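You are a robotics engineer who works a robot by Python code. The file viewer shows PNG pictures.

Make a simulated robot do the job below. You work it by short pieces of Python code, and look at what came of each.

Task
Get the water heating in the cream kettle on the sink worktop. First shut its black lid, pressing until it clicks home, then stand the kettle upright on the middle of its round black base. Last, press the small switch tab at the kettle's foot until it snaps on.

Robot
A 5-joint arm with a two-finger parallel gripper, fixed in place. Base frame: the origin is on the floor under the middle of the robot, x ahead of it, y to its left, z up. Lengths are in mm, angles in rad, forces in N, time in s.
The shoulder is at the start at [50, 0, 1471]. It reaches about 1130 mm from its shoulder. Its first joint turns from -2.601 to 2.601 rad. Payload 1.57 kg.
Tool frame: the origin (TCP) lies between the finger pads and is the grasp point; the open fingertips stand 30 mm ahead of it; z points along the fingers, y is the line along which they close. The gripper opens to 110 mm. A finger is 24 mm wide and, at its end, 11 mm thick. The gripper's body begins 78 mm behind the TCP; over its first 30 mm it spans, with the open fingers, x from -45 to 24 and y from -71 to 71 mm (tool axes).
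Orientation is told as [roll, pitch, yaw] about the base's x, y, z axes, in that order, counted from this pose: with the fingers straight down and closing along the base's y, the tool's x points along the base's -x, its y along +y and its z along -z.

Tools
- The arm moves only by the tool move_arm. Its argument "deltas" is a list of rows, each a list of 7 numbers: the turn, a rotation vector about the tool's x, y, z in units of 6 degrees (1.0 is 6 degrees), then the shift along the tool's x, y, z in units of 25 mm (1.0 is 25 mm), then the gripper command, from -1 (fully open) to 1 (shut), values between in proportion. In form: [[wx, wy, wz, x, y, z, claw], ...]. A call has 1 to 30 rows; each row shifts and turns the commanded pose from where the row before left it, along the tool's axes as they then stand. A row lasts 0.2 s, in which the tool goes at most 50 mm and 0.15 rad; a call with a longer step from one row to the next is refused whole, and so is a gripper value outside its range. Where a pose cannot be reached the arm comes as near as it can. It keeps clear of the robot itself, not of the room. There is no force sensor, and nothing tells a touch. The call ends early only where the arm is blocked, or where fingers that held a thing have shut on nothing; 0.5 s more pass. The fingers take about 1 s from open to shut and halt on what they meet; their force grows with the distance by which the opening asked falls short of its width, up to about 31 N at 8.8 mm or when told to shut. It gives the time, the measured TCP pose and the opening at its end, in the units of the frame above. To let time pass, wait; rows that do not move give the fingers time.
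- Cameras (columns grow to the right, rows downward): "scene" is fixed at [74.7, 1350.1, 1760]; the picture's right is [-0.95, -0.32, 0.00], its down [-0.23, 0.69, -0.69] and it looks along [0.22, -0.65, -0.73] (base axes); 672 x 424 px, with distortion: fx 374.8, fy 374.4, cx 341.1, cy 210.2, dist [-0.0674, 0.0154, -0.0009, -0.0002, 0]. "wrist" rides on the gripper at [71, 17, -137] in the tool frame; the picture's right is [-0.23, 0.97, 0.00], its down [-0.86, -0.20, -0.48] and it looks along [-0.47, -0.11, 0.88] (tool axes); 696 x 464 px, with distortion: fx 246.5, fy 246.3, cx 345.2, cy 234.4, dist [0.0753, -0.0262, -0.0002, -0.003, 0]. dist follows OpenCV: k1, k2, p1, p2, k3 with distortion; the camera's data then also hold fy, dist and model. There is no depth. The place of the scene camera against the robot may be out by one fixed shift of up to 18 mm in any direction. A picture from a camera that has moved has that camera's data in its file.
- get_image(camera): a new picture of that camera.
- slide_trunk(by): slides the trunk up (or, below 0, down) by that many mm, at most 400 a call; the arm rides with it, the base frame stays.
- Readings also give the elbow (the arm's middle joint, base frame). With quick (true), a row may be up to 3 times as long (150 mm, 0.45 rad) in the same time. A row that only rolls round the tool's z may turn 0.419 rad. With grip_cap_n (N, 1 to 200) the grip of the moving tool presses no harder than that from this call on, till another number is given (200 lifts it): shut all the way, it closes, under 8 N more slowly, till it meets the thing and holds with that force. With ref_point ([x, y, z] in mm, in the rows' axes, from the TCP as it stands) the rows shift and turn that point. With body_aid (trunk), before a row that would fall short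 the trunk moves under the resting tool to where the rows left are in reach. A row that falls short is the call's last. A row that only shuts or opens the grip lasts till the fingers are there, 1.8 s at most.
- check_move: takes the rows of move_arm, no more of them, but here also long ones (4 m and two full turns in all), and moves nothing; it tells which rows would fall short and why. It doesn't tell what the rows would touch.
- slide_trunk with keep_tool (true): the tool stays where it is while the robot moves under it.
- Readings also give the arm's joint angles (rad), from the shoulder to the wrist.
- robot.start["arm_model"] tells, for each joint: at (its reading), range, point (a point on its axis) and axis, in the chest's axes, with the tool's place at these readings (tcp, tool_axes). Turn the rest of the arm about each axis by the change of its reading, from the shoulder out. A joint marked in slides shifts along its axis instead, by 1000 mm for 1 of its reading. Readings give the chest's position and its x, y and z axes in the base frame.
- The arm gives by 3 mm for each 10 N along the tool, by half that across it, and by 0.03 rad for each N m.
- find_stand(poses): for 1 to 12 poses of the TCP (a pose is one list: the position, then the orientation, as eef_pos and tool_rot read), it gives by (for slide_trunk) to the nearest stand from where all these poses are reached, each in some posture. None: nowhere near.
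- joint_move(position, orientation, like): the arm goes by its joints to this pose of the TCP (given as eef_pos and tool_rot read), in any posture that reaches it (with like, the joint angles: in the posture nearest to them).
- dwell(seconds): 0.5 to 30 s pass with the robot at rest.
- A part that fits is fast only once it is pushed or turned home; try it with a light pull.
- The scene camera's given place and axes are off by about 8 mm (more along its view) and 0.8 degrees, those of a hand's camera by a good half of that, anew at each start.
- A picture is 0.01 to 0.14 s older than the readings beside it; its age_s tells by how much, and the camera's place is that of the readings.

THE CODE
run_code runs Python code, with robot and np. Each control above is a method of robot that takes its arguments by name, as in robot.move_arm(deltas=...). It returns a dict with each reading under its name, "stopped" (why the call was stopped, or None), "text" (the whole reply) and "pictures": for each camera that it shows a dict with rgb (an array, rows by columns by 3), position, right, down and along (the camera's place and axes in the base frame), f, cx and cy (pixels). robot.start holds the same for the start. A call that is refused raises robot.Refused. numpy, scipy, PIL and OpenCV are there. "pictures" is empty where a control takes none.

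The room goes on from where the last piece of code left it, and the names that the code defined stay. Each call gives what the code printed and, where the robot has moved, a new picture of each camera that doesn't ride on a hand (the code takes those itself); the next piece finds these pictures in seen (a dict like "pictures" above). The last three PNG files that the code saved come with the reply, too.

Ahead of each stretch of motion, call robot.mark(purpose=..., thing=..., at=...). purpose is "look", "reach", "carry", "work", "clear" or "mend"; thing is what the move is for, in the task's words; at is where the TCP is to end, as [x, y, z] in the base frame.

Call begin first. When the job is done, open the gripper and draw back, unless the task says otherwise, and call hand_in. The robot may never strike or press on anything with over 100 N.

Request:
begin()

```text
The code runs in /workdir/runs/start0.
t: 0.0
eef_pos: [773.4, 268.9, 1234.0]
tool_rot: [0.0, -0.002, 0.001]
width: 110.1
joint angles: [-0.356, 0.0, 0.0, 0.251, 0.0, -1.571, 0.356]
elbow: [680.5, 231.4, 1472.4]
trunk travel left (down, up): [-966.0, 4.0]
chest position: [-0.0, 0.0, 1471.0]
chest axes: [[1.0, 0.0, 0.0001], [0.0, 1.0, 0.0], [-0.0001, 0.0, 1.0]]
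at 0 s; pictures: scene
```

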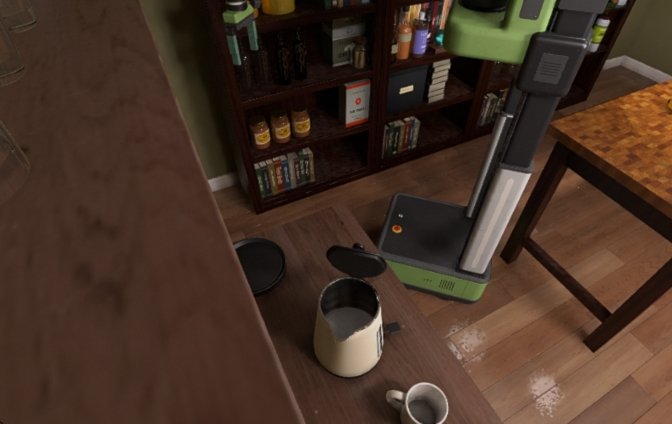

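```python
from PIL import Image
import json
s=robot.start
for k,v in s.items():
    if k not in('pictures',): print(k,':',v)
print({k:v for k,v in s['pictures']['scene'].items() if k!='rgb'})
r=robot.get_image(camera='wrist')
print(r['text'])
w=r['pictures']['wrist']
print({k:v for k,v in w.items() if k!='rgb'})
Image.fromarray(w['rgb']).resize((1392,928),Image.LANCZOS).save('w0.png')
sc=s['pictures']['scene']
Image.fromarray(sc['rgb']).crop((210,200,480,424)).resize((1350,1120),Image.LANCZOS).save('s0.png')
Image.fromarray(sc['rgb']).resize((1344,848),Image.LANCZOS).save('s0f.png')
```

```text
stopped : None
text : t: 0.0
eef_pos: [773.4, 268.9, 1234.0]
tool_rot: [0.0, -0.002, 0.001]
width: 110.1
joint angles: [-0.356, 0.0, 0.0, 0.251, 0.0, -1.571, 0.356]
elbow: [680.5, 231.4, 1472.4]
trunk travel left (down, up): [-966.0, 4.0]
chest position: [-0.0, 0.0, 1471.0]
chest axes: [[1.0, 0.0, 0.0001], [0.0, 1.0, 0.0], [-0.0001, 0.0, 1.0]]
t : 0.0
eef_pos : [773.4, 268.9, 1234.0]
tool_rot : [0.0, -0.002, 0.001]
width : 110.1
joint angles : [-0.356, 0.0, 0.0, 0.251, 0.0, -1.571, 0.356]
elbow : [680.5, 231.4, 1472.4]
trunk travel left (down, up) : [-966.0, 4.0]
chest position : [-0.0, 0.0, 1471.0]
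chest axes : [[1.0, 0.0, 0.0001], [0.0, 1.0, 0.0], [-0.0001, 0.0, 1.0]]
arm_model : {'at': [-0.35675, 0.0, 0.0, 0.25115, 0.0, -1.5708, 0.35675], 'range': [[-2.56563, 2.56563], [0.0, 0.0], [0.0, 0.0], [0.0, 0.38397], [-2.86234, 2.86234], [-2.00713, 2.00713], [-3.00197, 3.00197]], 'point': [[50.1, -0.1, -109.9], [50.1, -0.1, 0.1], [424.9, 139.7, 0.1], [678.9, 234.3, 0.1], [678.9, 234.3, 0.1], [772.6, 269.3, 0.1], [772.6, 269.3, -64.9]], 'axis': [[-0.0001, 0.0, -1.0], [0.0, 0.0, 0.0], [0.0, 0.0, 0.0], [0.937, 0.3493, 0.0], [0.937, 0.3493, 0.0], [0.3493, -0.937, 0.0], [-0.0001, 0.0, -1.0]], 'slides': [False, False, False, True, False, False, False], 'tcp': [772.6, 269.3, -237.9], 'tool_axes': [[-1.0, 0.0, 0.0001], [0.0, 1.0, 0.0], [-0.0001, 0.0, -1.0]]}
{'position': array([  74.7, 1350.1, 1760. ]), 'right': array([-0.9482, -0.3178,  0.    ]), 'down': array([-0.2305,  0.6878, -0.6884]), 'along': array([ 0.2187, -0.6527, -0.7254]), 'f': 374.8, 'cx': 341.1, 'cy': 210.2, 'fy': 374.4, 'dist': array([-0.0674,  0.0154, -0.0009, -0.0002,  0.    ]), 'model': 'radial', 'age_s': 0.097}
taken
{'position': array([ 701.2,  286.3, 1370.3]), 'right': array([ 2.270e-01,  9.739e-01, -6.000e-04]), 'down': array([ 0.8555, -0.1992,  0.4781]), 'along': array([ 0.4656, -0.109 , -0.8783]), 'f': 246.5, 'cx': 345.2, 'cy': 234.4, 'fy': 246.3, 'dist': array([ 0.0753, -0.0262, -0.0002, -0.003 ,  0.    ]), 'model': 'radial', 'age_s': 0.042}
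at 0 s; pictures: w0.png, s0.png, s0f.png
```

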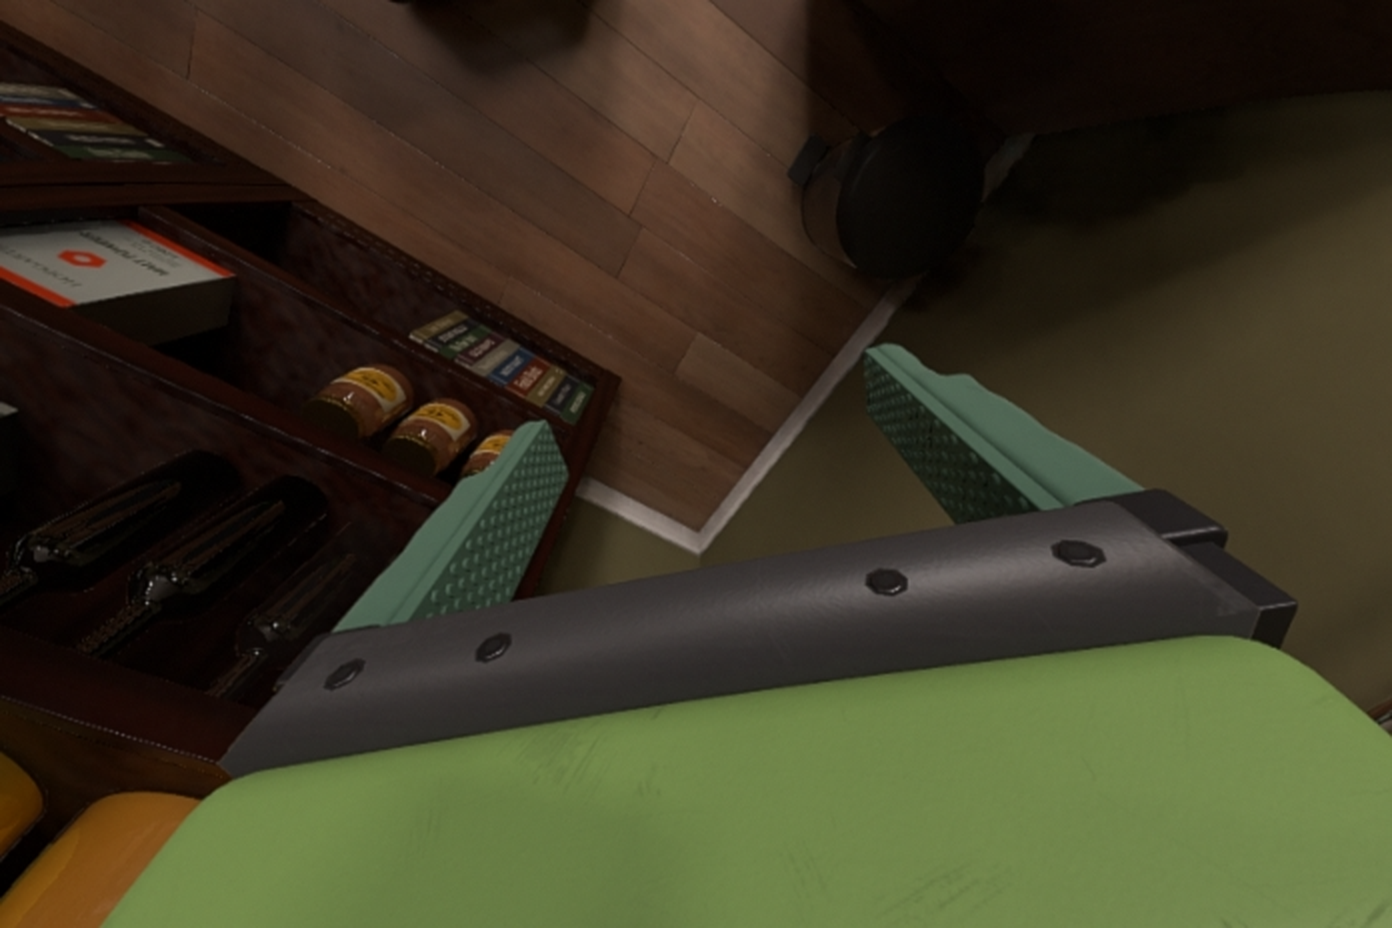

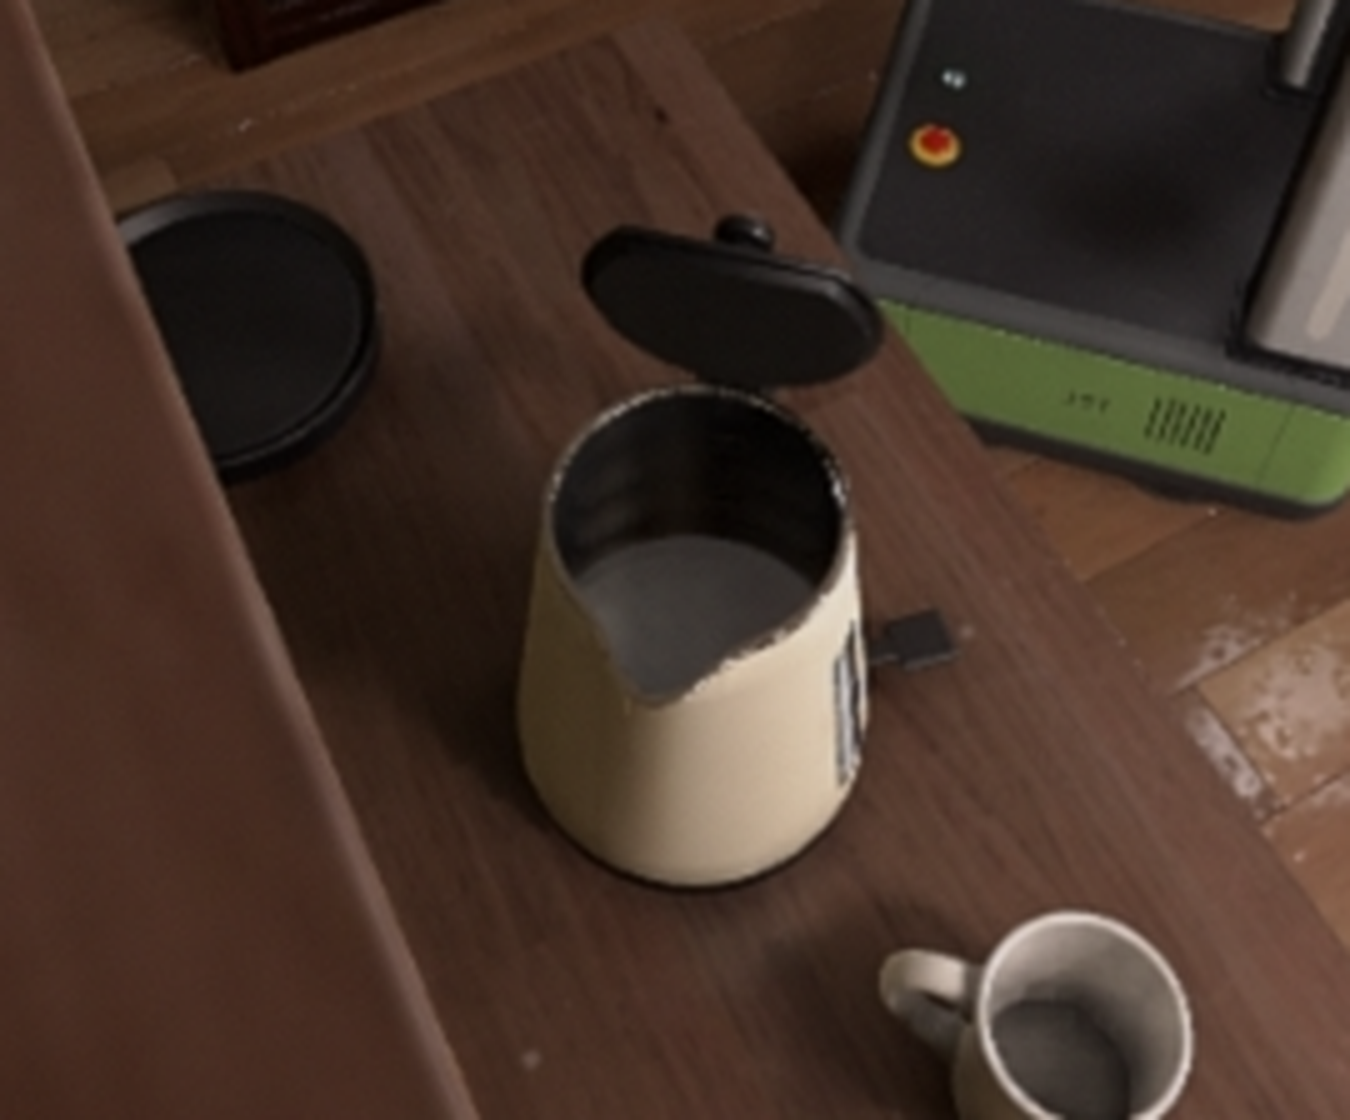

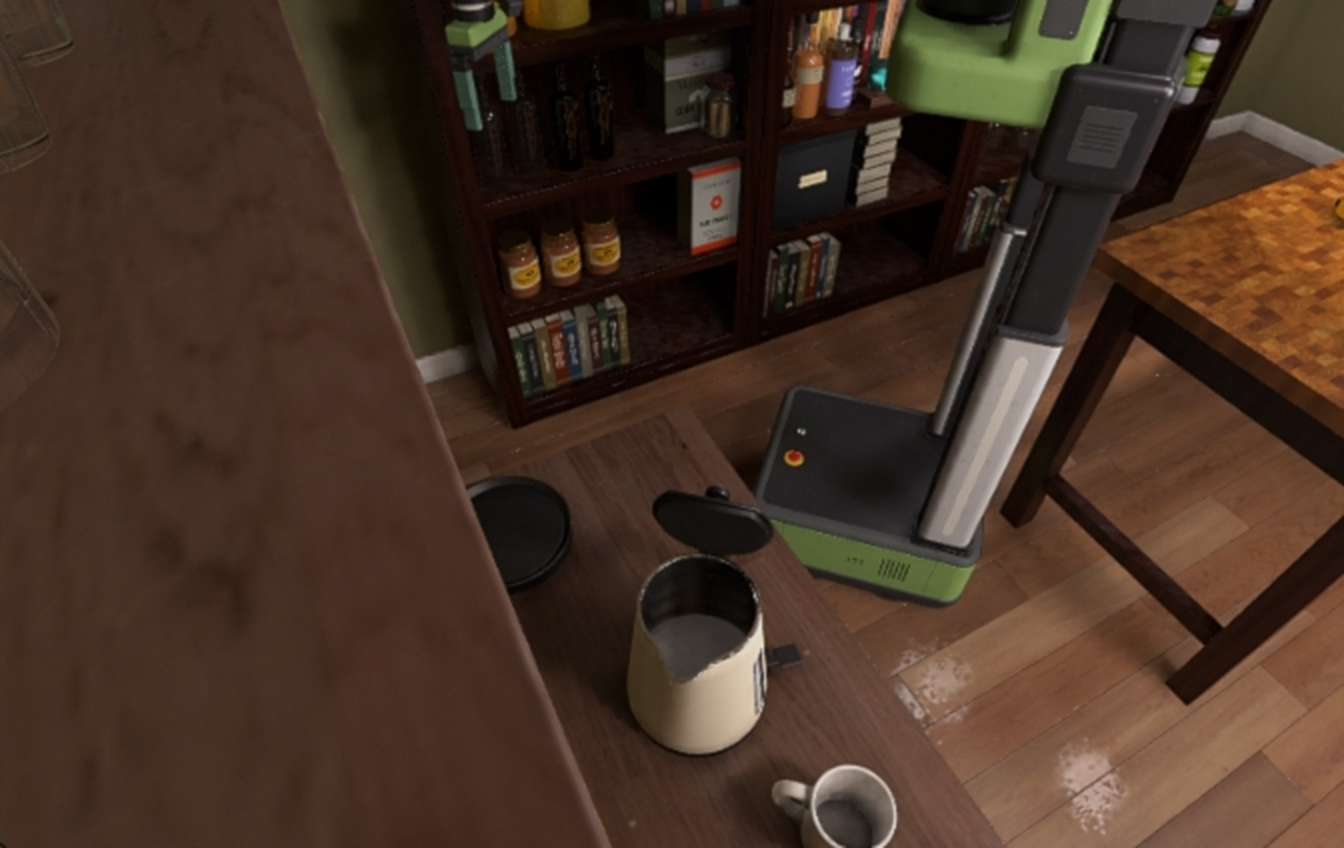

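```python
import cv2
from scipy.spatial.transform import Rotation as Rot
def K(c): return np.array([[c['f'],0,c['cx']],[0,c['fy'],c['cy']],[0,0,1.]])
def Rc(c): return np.array([c['right'],c['down'],c['along']])
def ray(c,u,v):
    p=cv2.undistortPointsIter(np.array([[[u,v]]],float),K(c),np.array(c['dist']),None,None,(3,100,1e-9))[0,0]
    d=Rc(c).T@np.array([p[0],p[1],1.]); return d/np.linalg.norm(d)
def onz(c,u,v,z):
    d=ray(c,u,v); o=np.array(c['position']); return o+d*(z-o[2])/d[2]
def proj(c,P):
    P=np.atleast_2d(np.array(P,float)); q=(P-c['position'])@Rc(c).T
    return cv2.projectPoints(q,np.zeros(3),np.zeros(3),K(c),np.array(c['dist']))[0][:,0]
np.set_printoptions(precision=1,suppress=True,linewidth=150)
def cr(u,v): return (210+u/5-0.5+0.1,200+v/5-0.5+0.1)
for z in (750,850,900,950):
    print(z)
    for n,p in dict(corner=(660,15),edge2=(1350,950),edge3=(130,210),kbot=(695,890),kl=(518,720),kr=(872,720),baseR=(380,320),baseT=(230,190),baseB=(230,480),sw=(920,640),mug=(1085,1010)).items():
        print('  ',n,onz(sc,*cr(*p),z))
print('shelf')
for z in (1300,1400,1500,1600):
    print(z,[onz(sc,u/2,v/2,z) for u,v in((280,0),(415,360),(607,846))])
print('floor', onz(sc,210,192,0), onz(sc,237,184,0))
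print('floor w', onz(w,350,276,0),onz(w,450,145,0),onz(w,510,72,0),onz(w,290,242,0))
print(proj(sc,[[773.4,268.9-55,1204],[773.4,268.9+55,1204]]))
```

```text
750
   corner [390.  403.1 750. ]
   edge2 [-166.4  937.2  750. ]
   edge3 [677.6 699.6 750. ]
   kbot [ 167.  1012.3  750. ]
   kl [289.5 954.3 750. ]
   kr [101.7 891.6 750. ]
   baseR [475.  728.5 750. ]
   baseT [619.9 661.1 750. ]
   baseB [513.1 868.2 750. ]
   sw [ 87.3 836.1 750. ]
   mug [ -39.7 1008.3  750. ]
850
   corner [358.8 496.8 850. ]
   edge2 [-142.5  978.   850. ]
   edge3 [617.9 764.  850. ]
   kbot [ 157.9 1045.7  850. ]
   kl [268.3 993.5 850. ]
   kr [ 99.1 937.  850. ]
   baseR [435.4 790.  850. ]
   baseT [565.9 729.3 850. ]
   baseB [469.7 915.9 850. ]
   sw [ 86.1 887.  850. ]
   mug [ -28.4 1042.1  850. ]
900
   corner [343.2 543.7 900. ]
   edge2 [-130.6  998.5  900. ]
   edge3 [588.  796.2 900. ]
   kbot [ 153.3 1062.4  900. ]
   kl [ 257.6 1013.1  900. ]
   kr [ 97.7 959.7 900. ]
   baseR [415.5 820.8 900. ]
   baseT [538.9 763.5 900. ]
   baseB [448.  939.8 900. ]
   sw [ 85.5 912.4 900. ]
   mug [ -22.7 1059.1  900. ]
950
   corner [327.6 590.6 950. ]
   edge2 [-118.7 1018.9  950. ]
   edge3 [558.2 828.4 950. ]
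   kbot [ 148.7 1079.2  950. ]
   kl [ 247.  1032.7  950. ]
   kr [ 96.4 982.4 950. ]
   baseR [395.7 851.6 950. ]
   baseT [511.9 797.6 950. ]
   baseB [426.3 963.7 950. ]
   sw [ 84.8 937.9 950. ]
   mug [ -17. 1076.  950.]
shelf
1300 [array([1321.1,  109.9, 1300. ]), array([ 472.1,  941.7, 1300. ]), array([ 149. , 1260.3, 1300. ])]
1400 [array([1050.2,  379.5, 1400. ]), array([ 385.7, 1030.5, 1400. ]), array([ 132.8, 1279.8, 1400. ])]
1500 [array([ 779.2,  649.1, 1500. ]), array([ 299.3, 1119.3, 1500. ]), array([ 116.7, 1299.3, 1500. ])]
1600 [array([ 508.2,  918.7, 1600. ]), array([ 212.9, 1208.1, 1600. ]), array([ 100.5, 1318.9, 1600. ])]
floor [1510.5 -111.     0. ] [1373.5 -241.7    0. ]
floor w [1756.3   74.     0. ] [1035.1  769.1   -0. ] [ 782.3 1034.7   -0. ] [1401.6 -240.5    0. ]
[[255.3  50.9]
 [239.7  64.3]]
at 0 s; pictures: none, as the robot has not moved
```

```python
R0=np.diag([-1.,1,-1])
def Rof(rot): return Rot.from_euler('xyz',rot).as_matrix()@R0
def rotof(R): return Rot.from_matrix(R@R0.T).as_euler('xyz')
def Rpose(az,tilt,roll=0):  # az: heading (deg); tilt: from straight down, outward (deg)
    return Rot.from_euler('z',az,degrees=True).as_matrix()@Rot.from_euler('y',-tilt,degrees=True).as_matrix()@R0@Rot.from_euler('z',roll,degrees=True).as_matrix()
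SH=np.array([50.,0])
def pol(az,r,z): return np.array([SH[0]+r*np.cos(np.radians(az)),r*np.sin(np.radians(az)),z])
def topol(p): return np.degrees(np.arctan2(p[1],p[0]-50)),np.hypot(p[0]-50,p[1]),p[2]
def claw(wd): return float(np.clip(1-2*wd/110,-1,1))
def rows_from(poses,p,R):
    rows=[]
    for (q,Q,g) in poses:
        wv=Rot.from_matrix(R.T@Q).as_rotvec()/np.radians(6); d=R.T@(q-p)/25
        rows.append([*map(float,wv),*map(float,d),float(g)]); p,R=q,Q
    return rows
def ease(n,a=0.3):
    t=(np.arange(n)+0.5)/n; v=np.minimum(1,np.minimum(t,1-t)/a+0.1); return np.cumsum(v)/v.sum()
st=dict(p=np.array(s['eef_pos']),R=Rof(s['tool_rot']))
log=[]
def go(poses,**kw):
    rows=rows_from(poses,st['p'],st['R'])
    r=robot.move_arm(deltas=rows,**kw)
    st['p'],st['R']=poses[-1][0].copy(),poses[-1][1].copy(); st['r']=r; log.append(r)
    print(r['text']); print('stopped',r['stopped'],'cmd',st['p'],'err',np.array(r['eef_pos'])-st['p'],'rot err deg',np.degrees(Rot.from_matrix(Rof(r['tool_rot'])@st['R'].T).as_rotvec()))
    return r
def chk(poses,**kw):
    print(robot.check_move(deltas=rows_from(poses,st['p'],st['R']),**kw)['text'])
pics={}
def snap(name,cam='wrist',gamma=0.7,sc_=2):
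    c=robot.get_image(camera=cam)['pictures'][cam]; pics[name]=c
    im=(255*(c['rgb']/255.)**gamma).astype(np.uint8)
    Image.fromarray(im).resize((im.shape[1]*sc_,im.shape[0]*sc_),Image.LANCZOS).save(name+'.png'); return c
pics['s0']=sc; pics['w0']=w
a0,r0,z0=topol(st['p']); print(a0,r0,z0)
P=[]
for t in ease(16):
    az=a0+(58-a0)*t; tilt=30*t
    P.append((pol(az,r0+(760-r0)*t,1471-237*np.cos(np.radians(tilt))),Rpose(0+66*t,tilt),-1))
chk(P); print(P[-1][0],rotof(P[-1][1]).round(3).tolist())
```

```text
20.390950693140255 771.7608243490985 1234.0
every row is in reach
[ 452.7  644.5 1265.8] [-0.0, -0.524, 1.152]
at 0 s; pictures: scene
```

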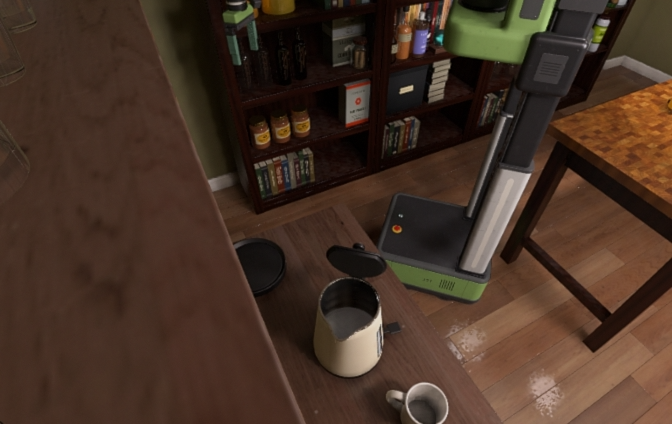

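```python
robot.mark(purpose='reach',thing="kettle's black lid",at=[float(x) for x in P[-1][0]])
r=go(P)
c=snap('w1')
print({k:v for k,v in c.items() if k!='rgb'})
```

```text
t: 3.9
eef_pos: [452.0, 644.7, 1265.7]
tool_rot: [0.003, -0.526, 1.149]
width: 110.1
joint angles: [-0.988, 0.0, 0.0, 0.122, 0.096, -1.054, -0.19]
elbow: [348.6, 452.2, 1472.3]
joints allow a turn about the tool's z of: [3.142, -2.793]
trunk travel left (down, up): [-966.0, 4.0]
chest position: [-0.0, -0.1, 1471.0]
chest axes: [[1.0, 0.0, 0.0001], [0.0, 1.0, 0.0], [-0.0001, 0.0, 1.0]]
stopped None cmd [ 452.7  644.5 1265.8] err [-0.7  0.2 -0.1] rot err deg [ 0.2  0.1 -0.1]
{'position': array([ 383.1,  533.2, 1348.7]), 'right': array([-0.8,  0.6,  0.1]), 'down': array([0.4, 0.4, 0.8]), 'along': array([ 0.4,  0.7, -0.5]), 'f': 246.5, 'cx': 345.2, 'cy': 234.4, 'fy': 246.3, 'dist': array([ 0.1, -0. , -0. , -0. ,  0. ]), 'model': 'radial', 'age_s': 0.045}
at 4 s; pictures: scene, w1.png
```

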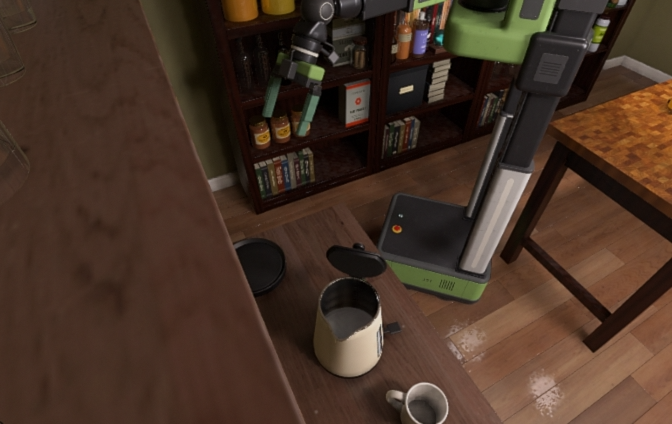

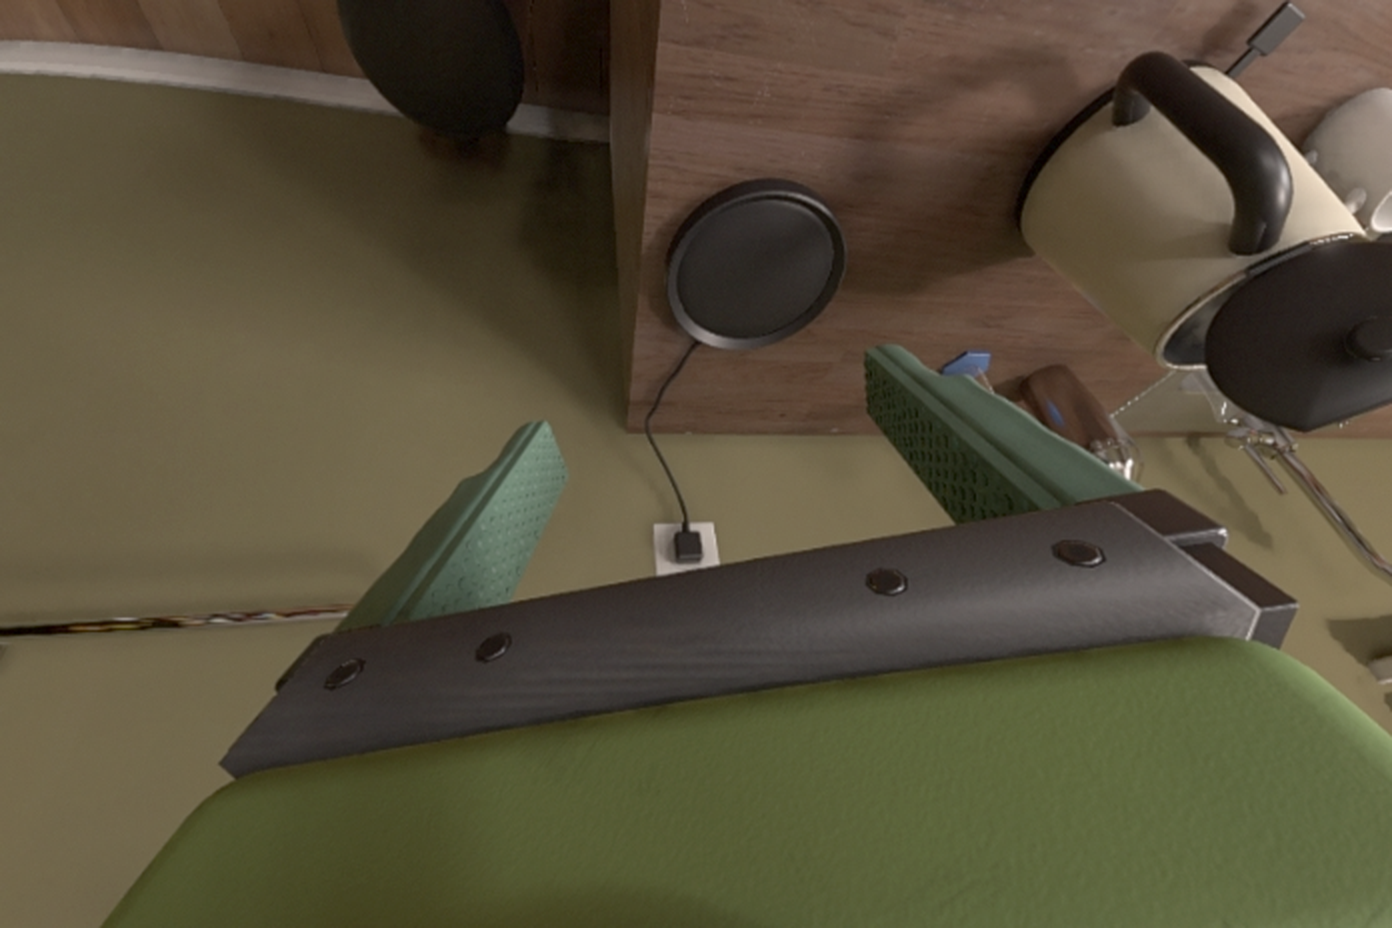

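```python
from PIL import ImageDraw
pics['s1']=seen['scene']
def crop(name,box,k,out,gamma=0.6,pts=None,lines=None,grid=20):
    c=pics[name]; im=(255*(c['rgb']/255.)**gamma).astype(np.uint8)
    I=Image.fromarray(im).crop(box).resize(((box[2]-box[0])*k,(box[3]-box[1])*k),Image.BICUBIC)
    d=ImageDraw.Draw(I)
    f=lambda u,v:((u+0.5-box[0])*k,(v+0.5-box[1])*k)
    if grid:
        for u in range((box[0]//grid+1)*grid,box[2],grid):
            x,_=f(u,0); d.line([(x,0),(x,8)],fill='yellow'); d.text((x+2,8),str(u),fill='yellow')
        for v in range((box[1]//grid+1)*grid,box[3],grid):
            _,y=f(0,v); d.line([(0,y),(8,y)],fill='yellow'); d.text((10,y-5),str(v),fill='yellow')
    if pts is not None:
        for u,v in proj(c,pts):
            x,y=f(u,v); d.ellipse([x-1.5,y-1.5,x+1.5,y+1.5],fill='cyan')
    I.save(out)
def unc(box,k,x,y): return (box[0]+x/k-0.5,box[1]+y/k-0.5)
def tri(obs):
    A=np.zeros((3,3));b=np.zeros(3);L=[]
    for n,u,v in obs:
        c=pics[n]; d=ray(c,u,v); M=np.eye(3)-np.outer(d,d); A+=M; b+=M@c['position']; L.append((M,c['position']))
    X=np.linalg.solve(A,b); return X,[round(float(np.linalg.norm(M@(X-o))),1) for M,o in L]
print('knob',tri([('s0',*cr(745,235)),('w1',1372/2,340/2)]))
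print('sw',tri([('s0',*cr(920,638)),('w1',1277/2,30/2)]))
print('lidtip',tri([('s0',*cr(720,250)),('w1',1303/2,430/2)]))
crop('w1',(496,0,696,230),5,'a.png')
crop('w1',(320,76,440,190),9,'b.png')
crop('s1',(220,225,420,390),7,'c.png',gamma=0.5)
for uv in ((690,345),(5,455),(100,380),(690,270),(5,316),(170,305)):
    d=ray(pics['w1'],*uv);o=pics['w1']['position'];n=np.array([.707,.707,0]);print(uv,o+d*(1285-n@o)/(n@d))
```

```text
knob (array([ 183.1,  916.7, 1189. ]), [1.3, 1.3])
sw (array([ 82.2, 928.3, 937. ]), [3.5, 3.5])
lidtip (array([ 200.3,  950.4, 1212. ]), [15.1, 15.1])
(690, 345) [   9.8 1807.8 1345.8]
(5, 455) [1163.5  654.  1370.5]
(100, 380) [1086.6  730.9 1267.2]
(690, 270) [-178.9 1996.5 1110.8]
(5, 316) [1232.8  584.7 1131.3]
(170, 305) [1028.1  789.5 1130.5]
at 4 s; pictures: a.png, b.png, c.png
```

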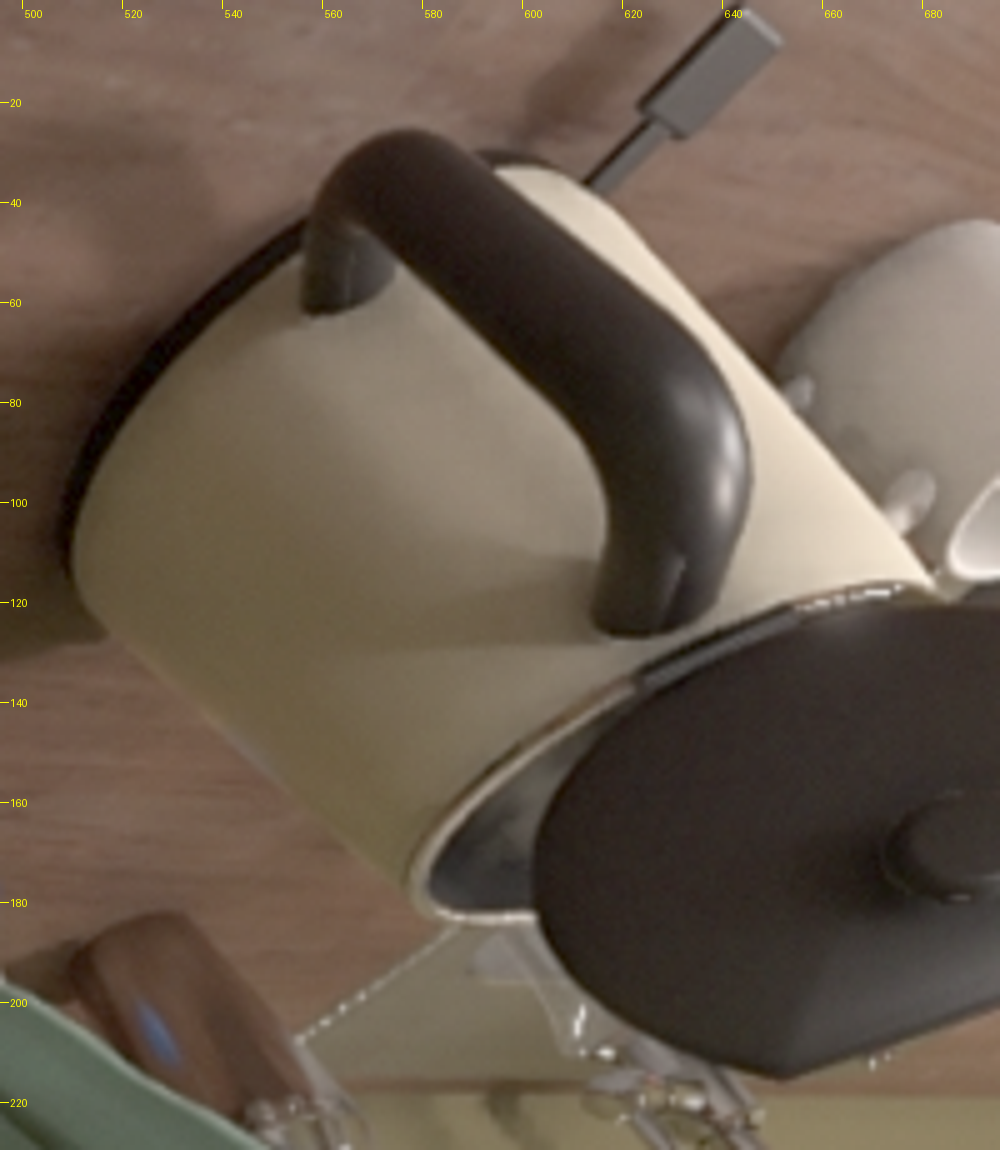

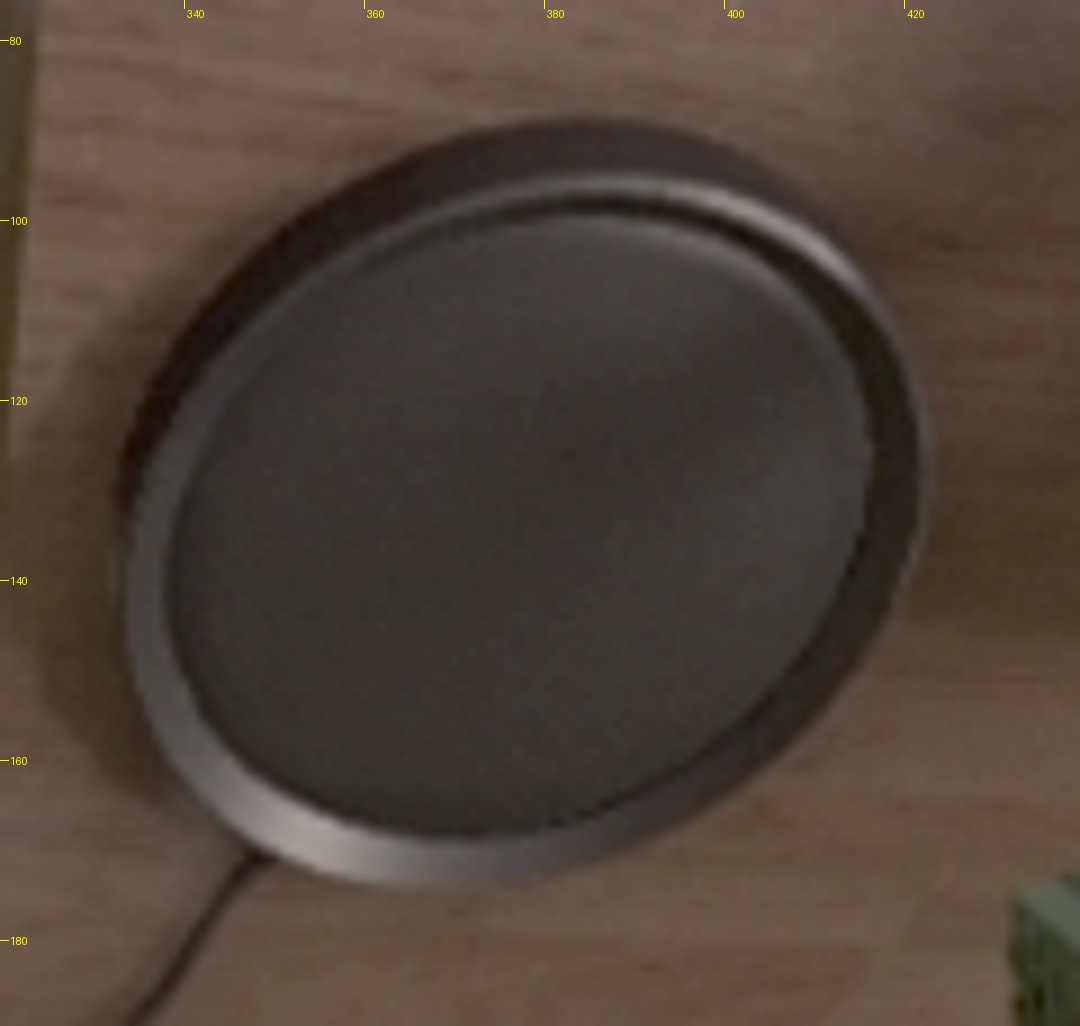

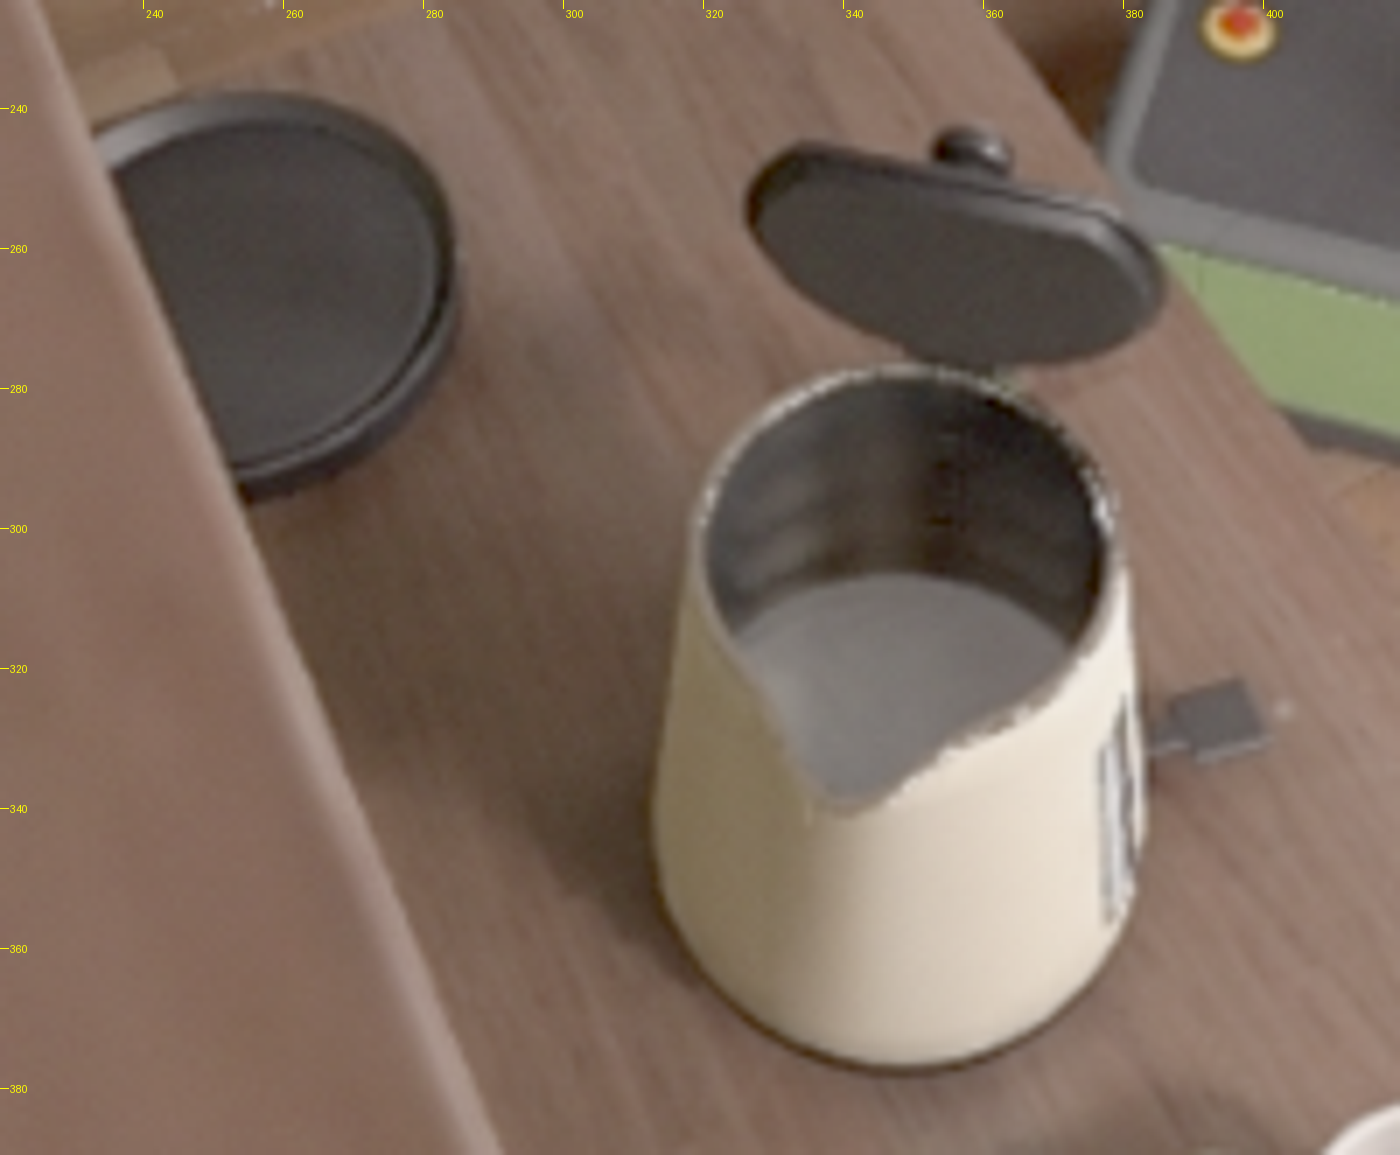

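```python
from scipy.optimize import least_squares
A=((496,0,696,230),5);B=((320,76,440,190),9);C=((220,225,420,390),7)
def O(n,bk,L): return [(n,*unc(*bk,x,y)) for x,y in L]
def fitcirc(obs,x0,fixz=None,fixr=None):
    def f(x):
        z=x[2] if fixz is None else fixz; r=x[3] if fixr is None else fixr
        return [np.hypot(*(onz(pics[n],u,v,z)[:2]-x[:2]))-r for n,u,v in obs]
    r=least_squares(f,x0); return r.x,np.round(np.std(r.fun),2)
base_in_w=O('w1',B,[(580,214),(750,255),(850,360),(872,460),(830,620),(700,755),(560,826),(450,838),(300,805),(200,715),(166,590),(200,440),(400,255)])
base_out_w=O('w1',B,[(610,178),(780,220),(890,340),(930,470),(885,640),(750,790),(600,865),(450,888),(280,855),(160,745),(122,590),(250,330),(420,215)])
base_out_s=O('s1',C,[(100,130),(170,100),(250,91),(350,110),(430,180),(455,260),(420,370),(340,445),(250,475)])
print('base rim',fitcirc(base_out_w+base_out_s,[480,860,920,85]))
rim_s=O('s1',C,[(697,540),(720,460),(800,395),(910,370),(1020,398),(1090,470),(1112,550),(1090,650),(715,630)])
rim_w=O('w1',A,[(417,880),(440,830),(520,755),(620,692),(800,612),(890,592),(450,916),(520,918)])
print('rim',fitcirc(rim_s+rim_w,[180,990,1100,65]))
foot_s=O('s1',C,[(700,975),(780,1045),(900,1078),(1020,1050),(1100,980)])
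foot_w=O('w1',A,[(62,530),(85,440),(170,330),(290,225),(500,148)])
print('foot',fitcirc(foot_s+foot_w,[180,990,900,80]))
print('lid corner',tri(O('s1',C,[(803,146)])+O('w1',A,[(785,1078)])))
print('sw corners',tri(O('s1',C,[(1242,678)])+O('w1',A,[(745,8)])),tri(O('s1',C,[(1268,738)])+O('w1',A,[(782,42)])),tri(O('s1',C,[(1200,758)])+O('w1',A,[(682,137)])),tri(O('s1',C,[(1175,697)])+O('w1',A,[(645,110)])))
print('knob',tri(O('s1',C,[(972,155)])+O('w1',A,[(955,845)])))
for z in (1210,1220,1230): print([onz(pics['s1'],*unc(*C,*p),z) for p in((803,146),(1105,212))])
```

```text
base rim (array([483.3, 867.4, 932.5,  89.7]), np.float64(4.32))
rim (array([ 176.4,  991.9, 1106.9,   57.4]), np.float64(2.28))
foot (array([173.5, 992.2, 916.3,  80.6]), np.float64(2.14))
lid corner (array([ 220.2,  947.1, 1214.5]), [2.8, 2.8])
sw corners (array([ 77.7, 910.8, 937. ]), [4.1, 4.1]) (array([ 64.7, 929.4, 936.5]), [3.8, 3.8]) (array([ 86. , 943.9, 935.5]), [2.3, 2.3]) (array([ 98.9, 925.7, 936.9]), [2.5, 2.5])
knob (array([ 183.1,  915.8, 1188. ]), [2.0, 2.0])
[array([ 224. ,  944.8, 1210. ]), array([ 142.3,  940.5, 1210. ])]
[array([ 221.3,  952.2, 1220. ]), array([ 141.1,  947.9, 1220. ])]
[array([ 218.6,  959.5, 1230. ]), array([ 139.9,  955.4, 1230. ])]
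at 4 s; pictures: none, as the robot has not moved
```

```python
def lin(p0,R0_,p1,R1,n,g0,g1=None,e=True):
    g1=g0 if g1 is None else g1
    rv=Rot.from_matrix(R0_.T@R1).as_rotvec(); T=ease(n) if e else (np.arange(n)+1)/n
    return [(p0+(np.array(p1,float)-p0)*t,R0_@Rot.from_rotvec(rv*t).as_matrix(),g0+(g1-g0)*t) for t in T]
chk(lin(st['p'],st['R'],st['p']+[0,0,-200],st['R'],10,-1,e=False))
P=lin(st['p'],st['R'],[186,810,1225],Rpose(93,42),12,-1,claw(50))
chk(P)
```

```text
would fall short: row 1, 2, 3, 4, 5, 6, 7, 8, 9, 10 (row 1: the arm can't take that pose from this posture; short by 19.0 mm and 0.0 rad; the last pose is in reach with the trunk moved by -200.0 mm; with body_aid the robot looks for a place from which the rows are in reach)
would fall short: row 2, 3, 4, 5, 6, 7, 8, 9, 10, 11 (row 2: the arm can't take that pose from this posture; short by 9.0 mm and 0.017 rad; no clear posture reaches the last pose from here; with body_aid the robot looks for a place from which the rows are in reach)
at 4 s; pictures: scene
```

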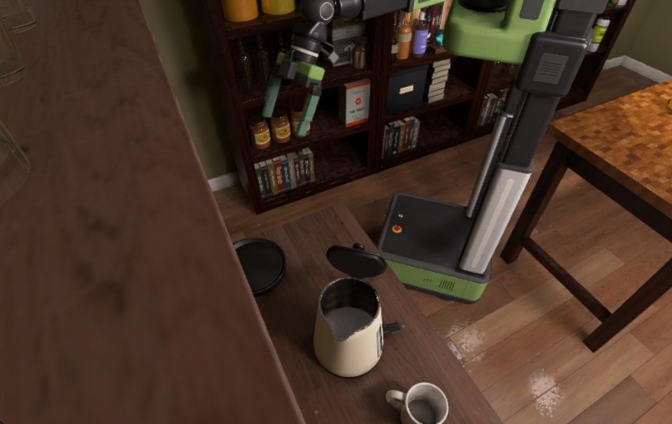

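```python
LW=237.0
st['H']=1471.0
def trunk(by,**kw):
    r=robot.slide_trunk(by=float(by),**kw); st['H']+=by; st['p']=st['p']+[0,0,by]; st['r']=r; log.append(r)
    print(r['text']); print('stopped',r['stopped'],'cmd',st['p'],'err',np.array(r['eef_pos'])-st['p'],'rot err deg',np.degrees(Rot.from_matrix(Rof(r['tool_rot'])@st['R'].T).as_rotvec())); return r
def pose5(x,y,az,tilt,g,roll=0,H=None):
    H=st['H'] if H is None else H
    return (np.array([x,y,H-LW*np.cos(np.radians(tilt))]),Rpose(az,tilt,roll),g)
def seg5(a,b,n,e=True,H=None):
    a=np.array(a,float);b=np.array(b,float);T=ease(n) if e else (np.arange(n)+1)/n
    return [pose5(*(a+(b-a)*t),H=H) for t in T]
robot.mark(purpose='reach',thing="kettle's black lid",at=[200,800,1165])
trunk(-120)
snap('w2')
P=seg5([452.7,644.5,66,30,-1],[200,800,91,38,claw(50)],11)
chk(P)
```

```text
t: 5.7
eef_pos: [452.0, 646.3, 1145.0]
tool_rot: [0.002, -0.522, 1.147]
width: 110.1
joint angles: [-0.988, 0.0, 0.0, 0.122, 0.094, -1.054, -0.187]
elbow: [349.4, 454.9, 1349.6]
trunk travel left (down, up): [-846.0, 124.0]
chest position: [0.3, -1.0, 1352.3]
chest axes: [[1.0, 0.0, 0.0002], [0.0, 1.0, -0.0001], [-0.0002, 0.0001, 1.0]]
stopped None cmd [ 452.7  644.5 1145.8] err [-0.7  1.8 -0.8] rot err deg [-0.   0.1 -0.2]
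every row is in reach
at 6 s; pictures: scene, w2.png
```

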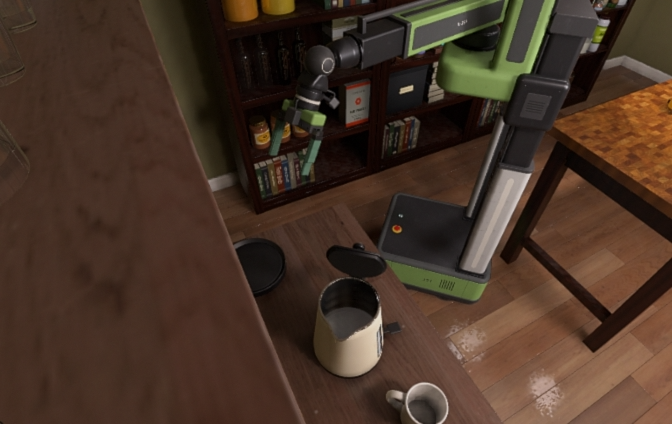

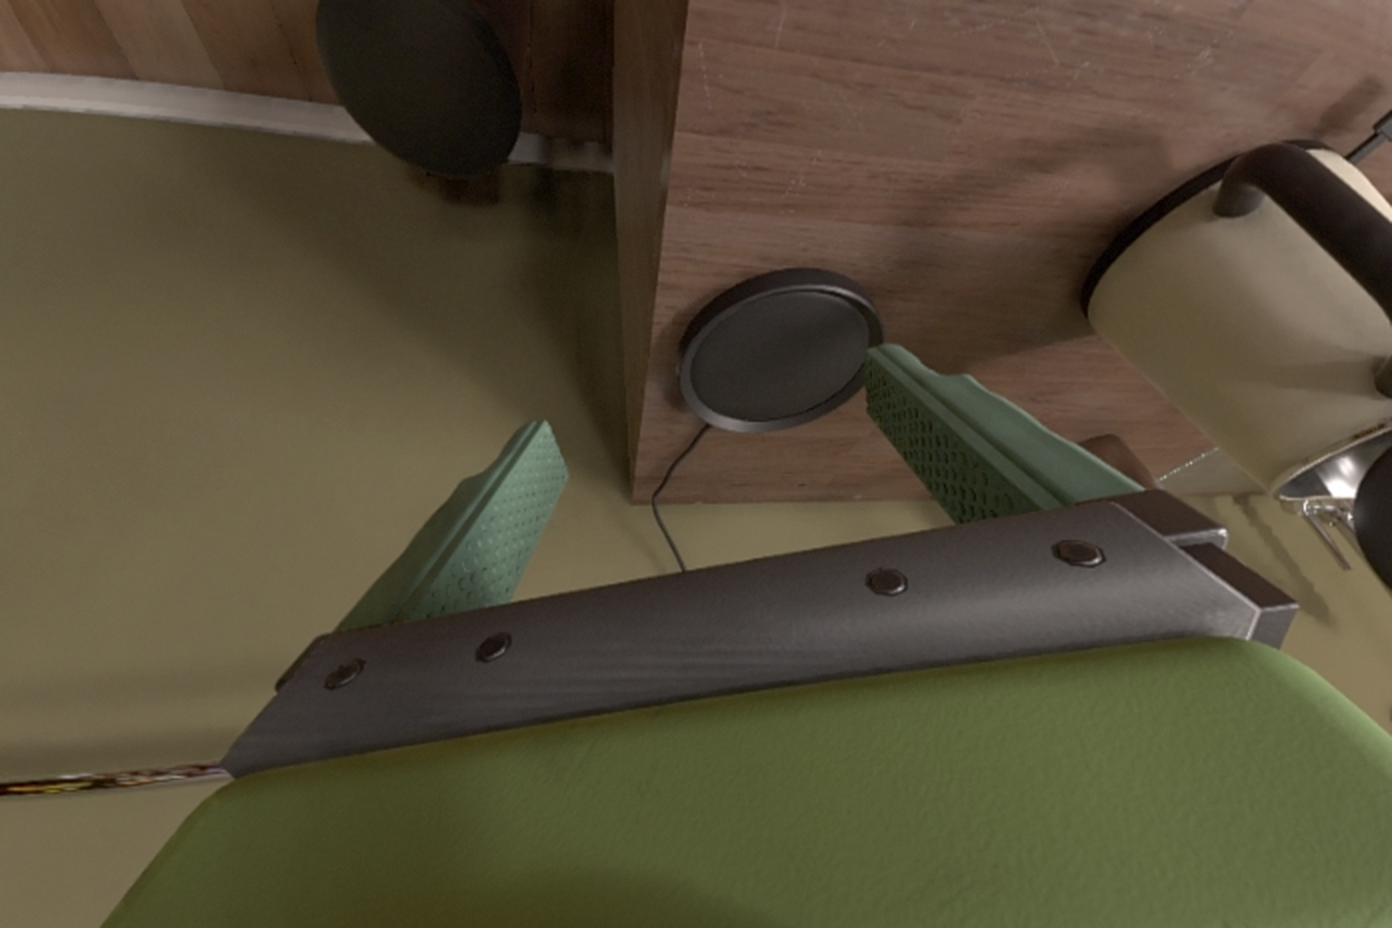

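```python
pics['s2']=seen['scene']; reads={'s2':st['r'],'s1':log[0],'s0':s}
r=go(P)
snap('w3'); reads['s3']=r
snap('s3','scene')
```

```text
t: 9.0
eef_pos: [199.7, 799.5, 1163.0]
tool_rot: [0.0, -0.664, 1.585]
width: 49.0
joint angles: [-1.342, 0.0, 0.0, 0.15, 0.187, -0.93, -0.304]
elbow: [179.8, 554.3, 1352.0]
joints allow a turn about the tool's z of: [3.316, -2.618]
trunk travel left (down, up): [-846.0, 124.0]
chest position: [0.2, -1.0, 1352.5]
chest axes: [[1.0, 0.0, 0.0002], [0.0, 1.0, -0.0001], [-0.0002, 0.0001, 1.0]]
stopped None cmd [ 200.   800.  1164.2] err [-0.3 -0.5 -1.2] rot err deg [ 0.   0.  -0.2]
at 9 s; pictures: scene, w3.png, s3.png
```

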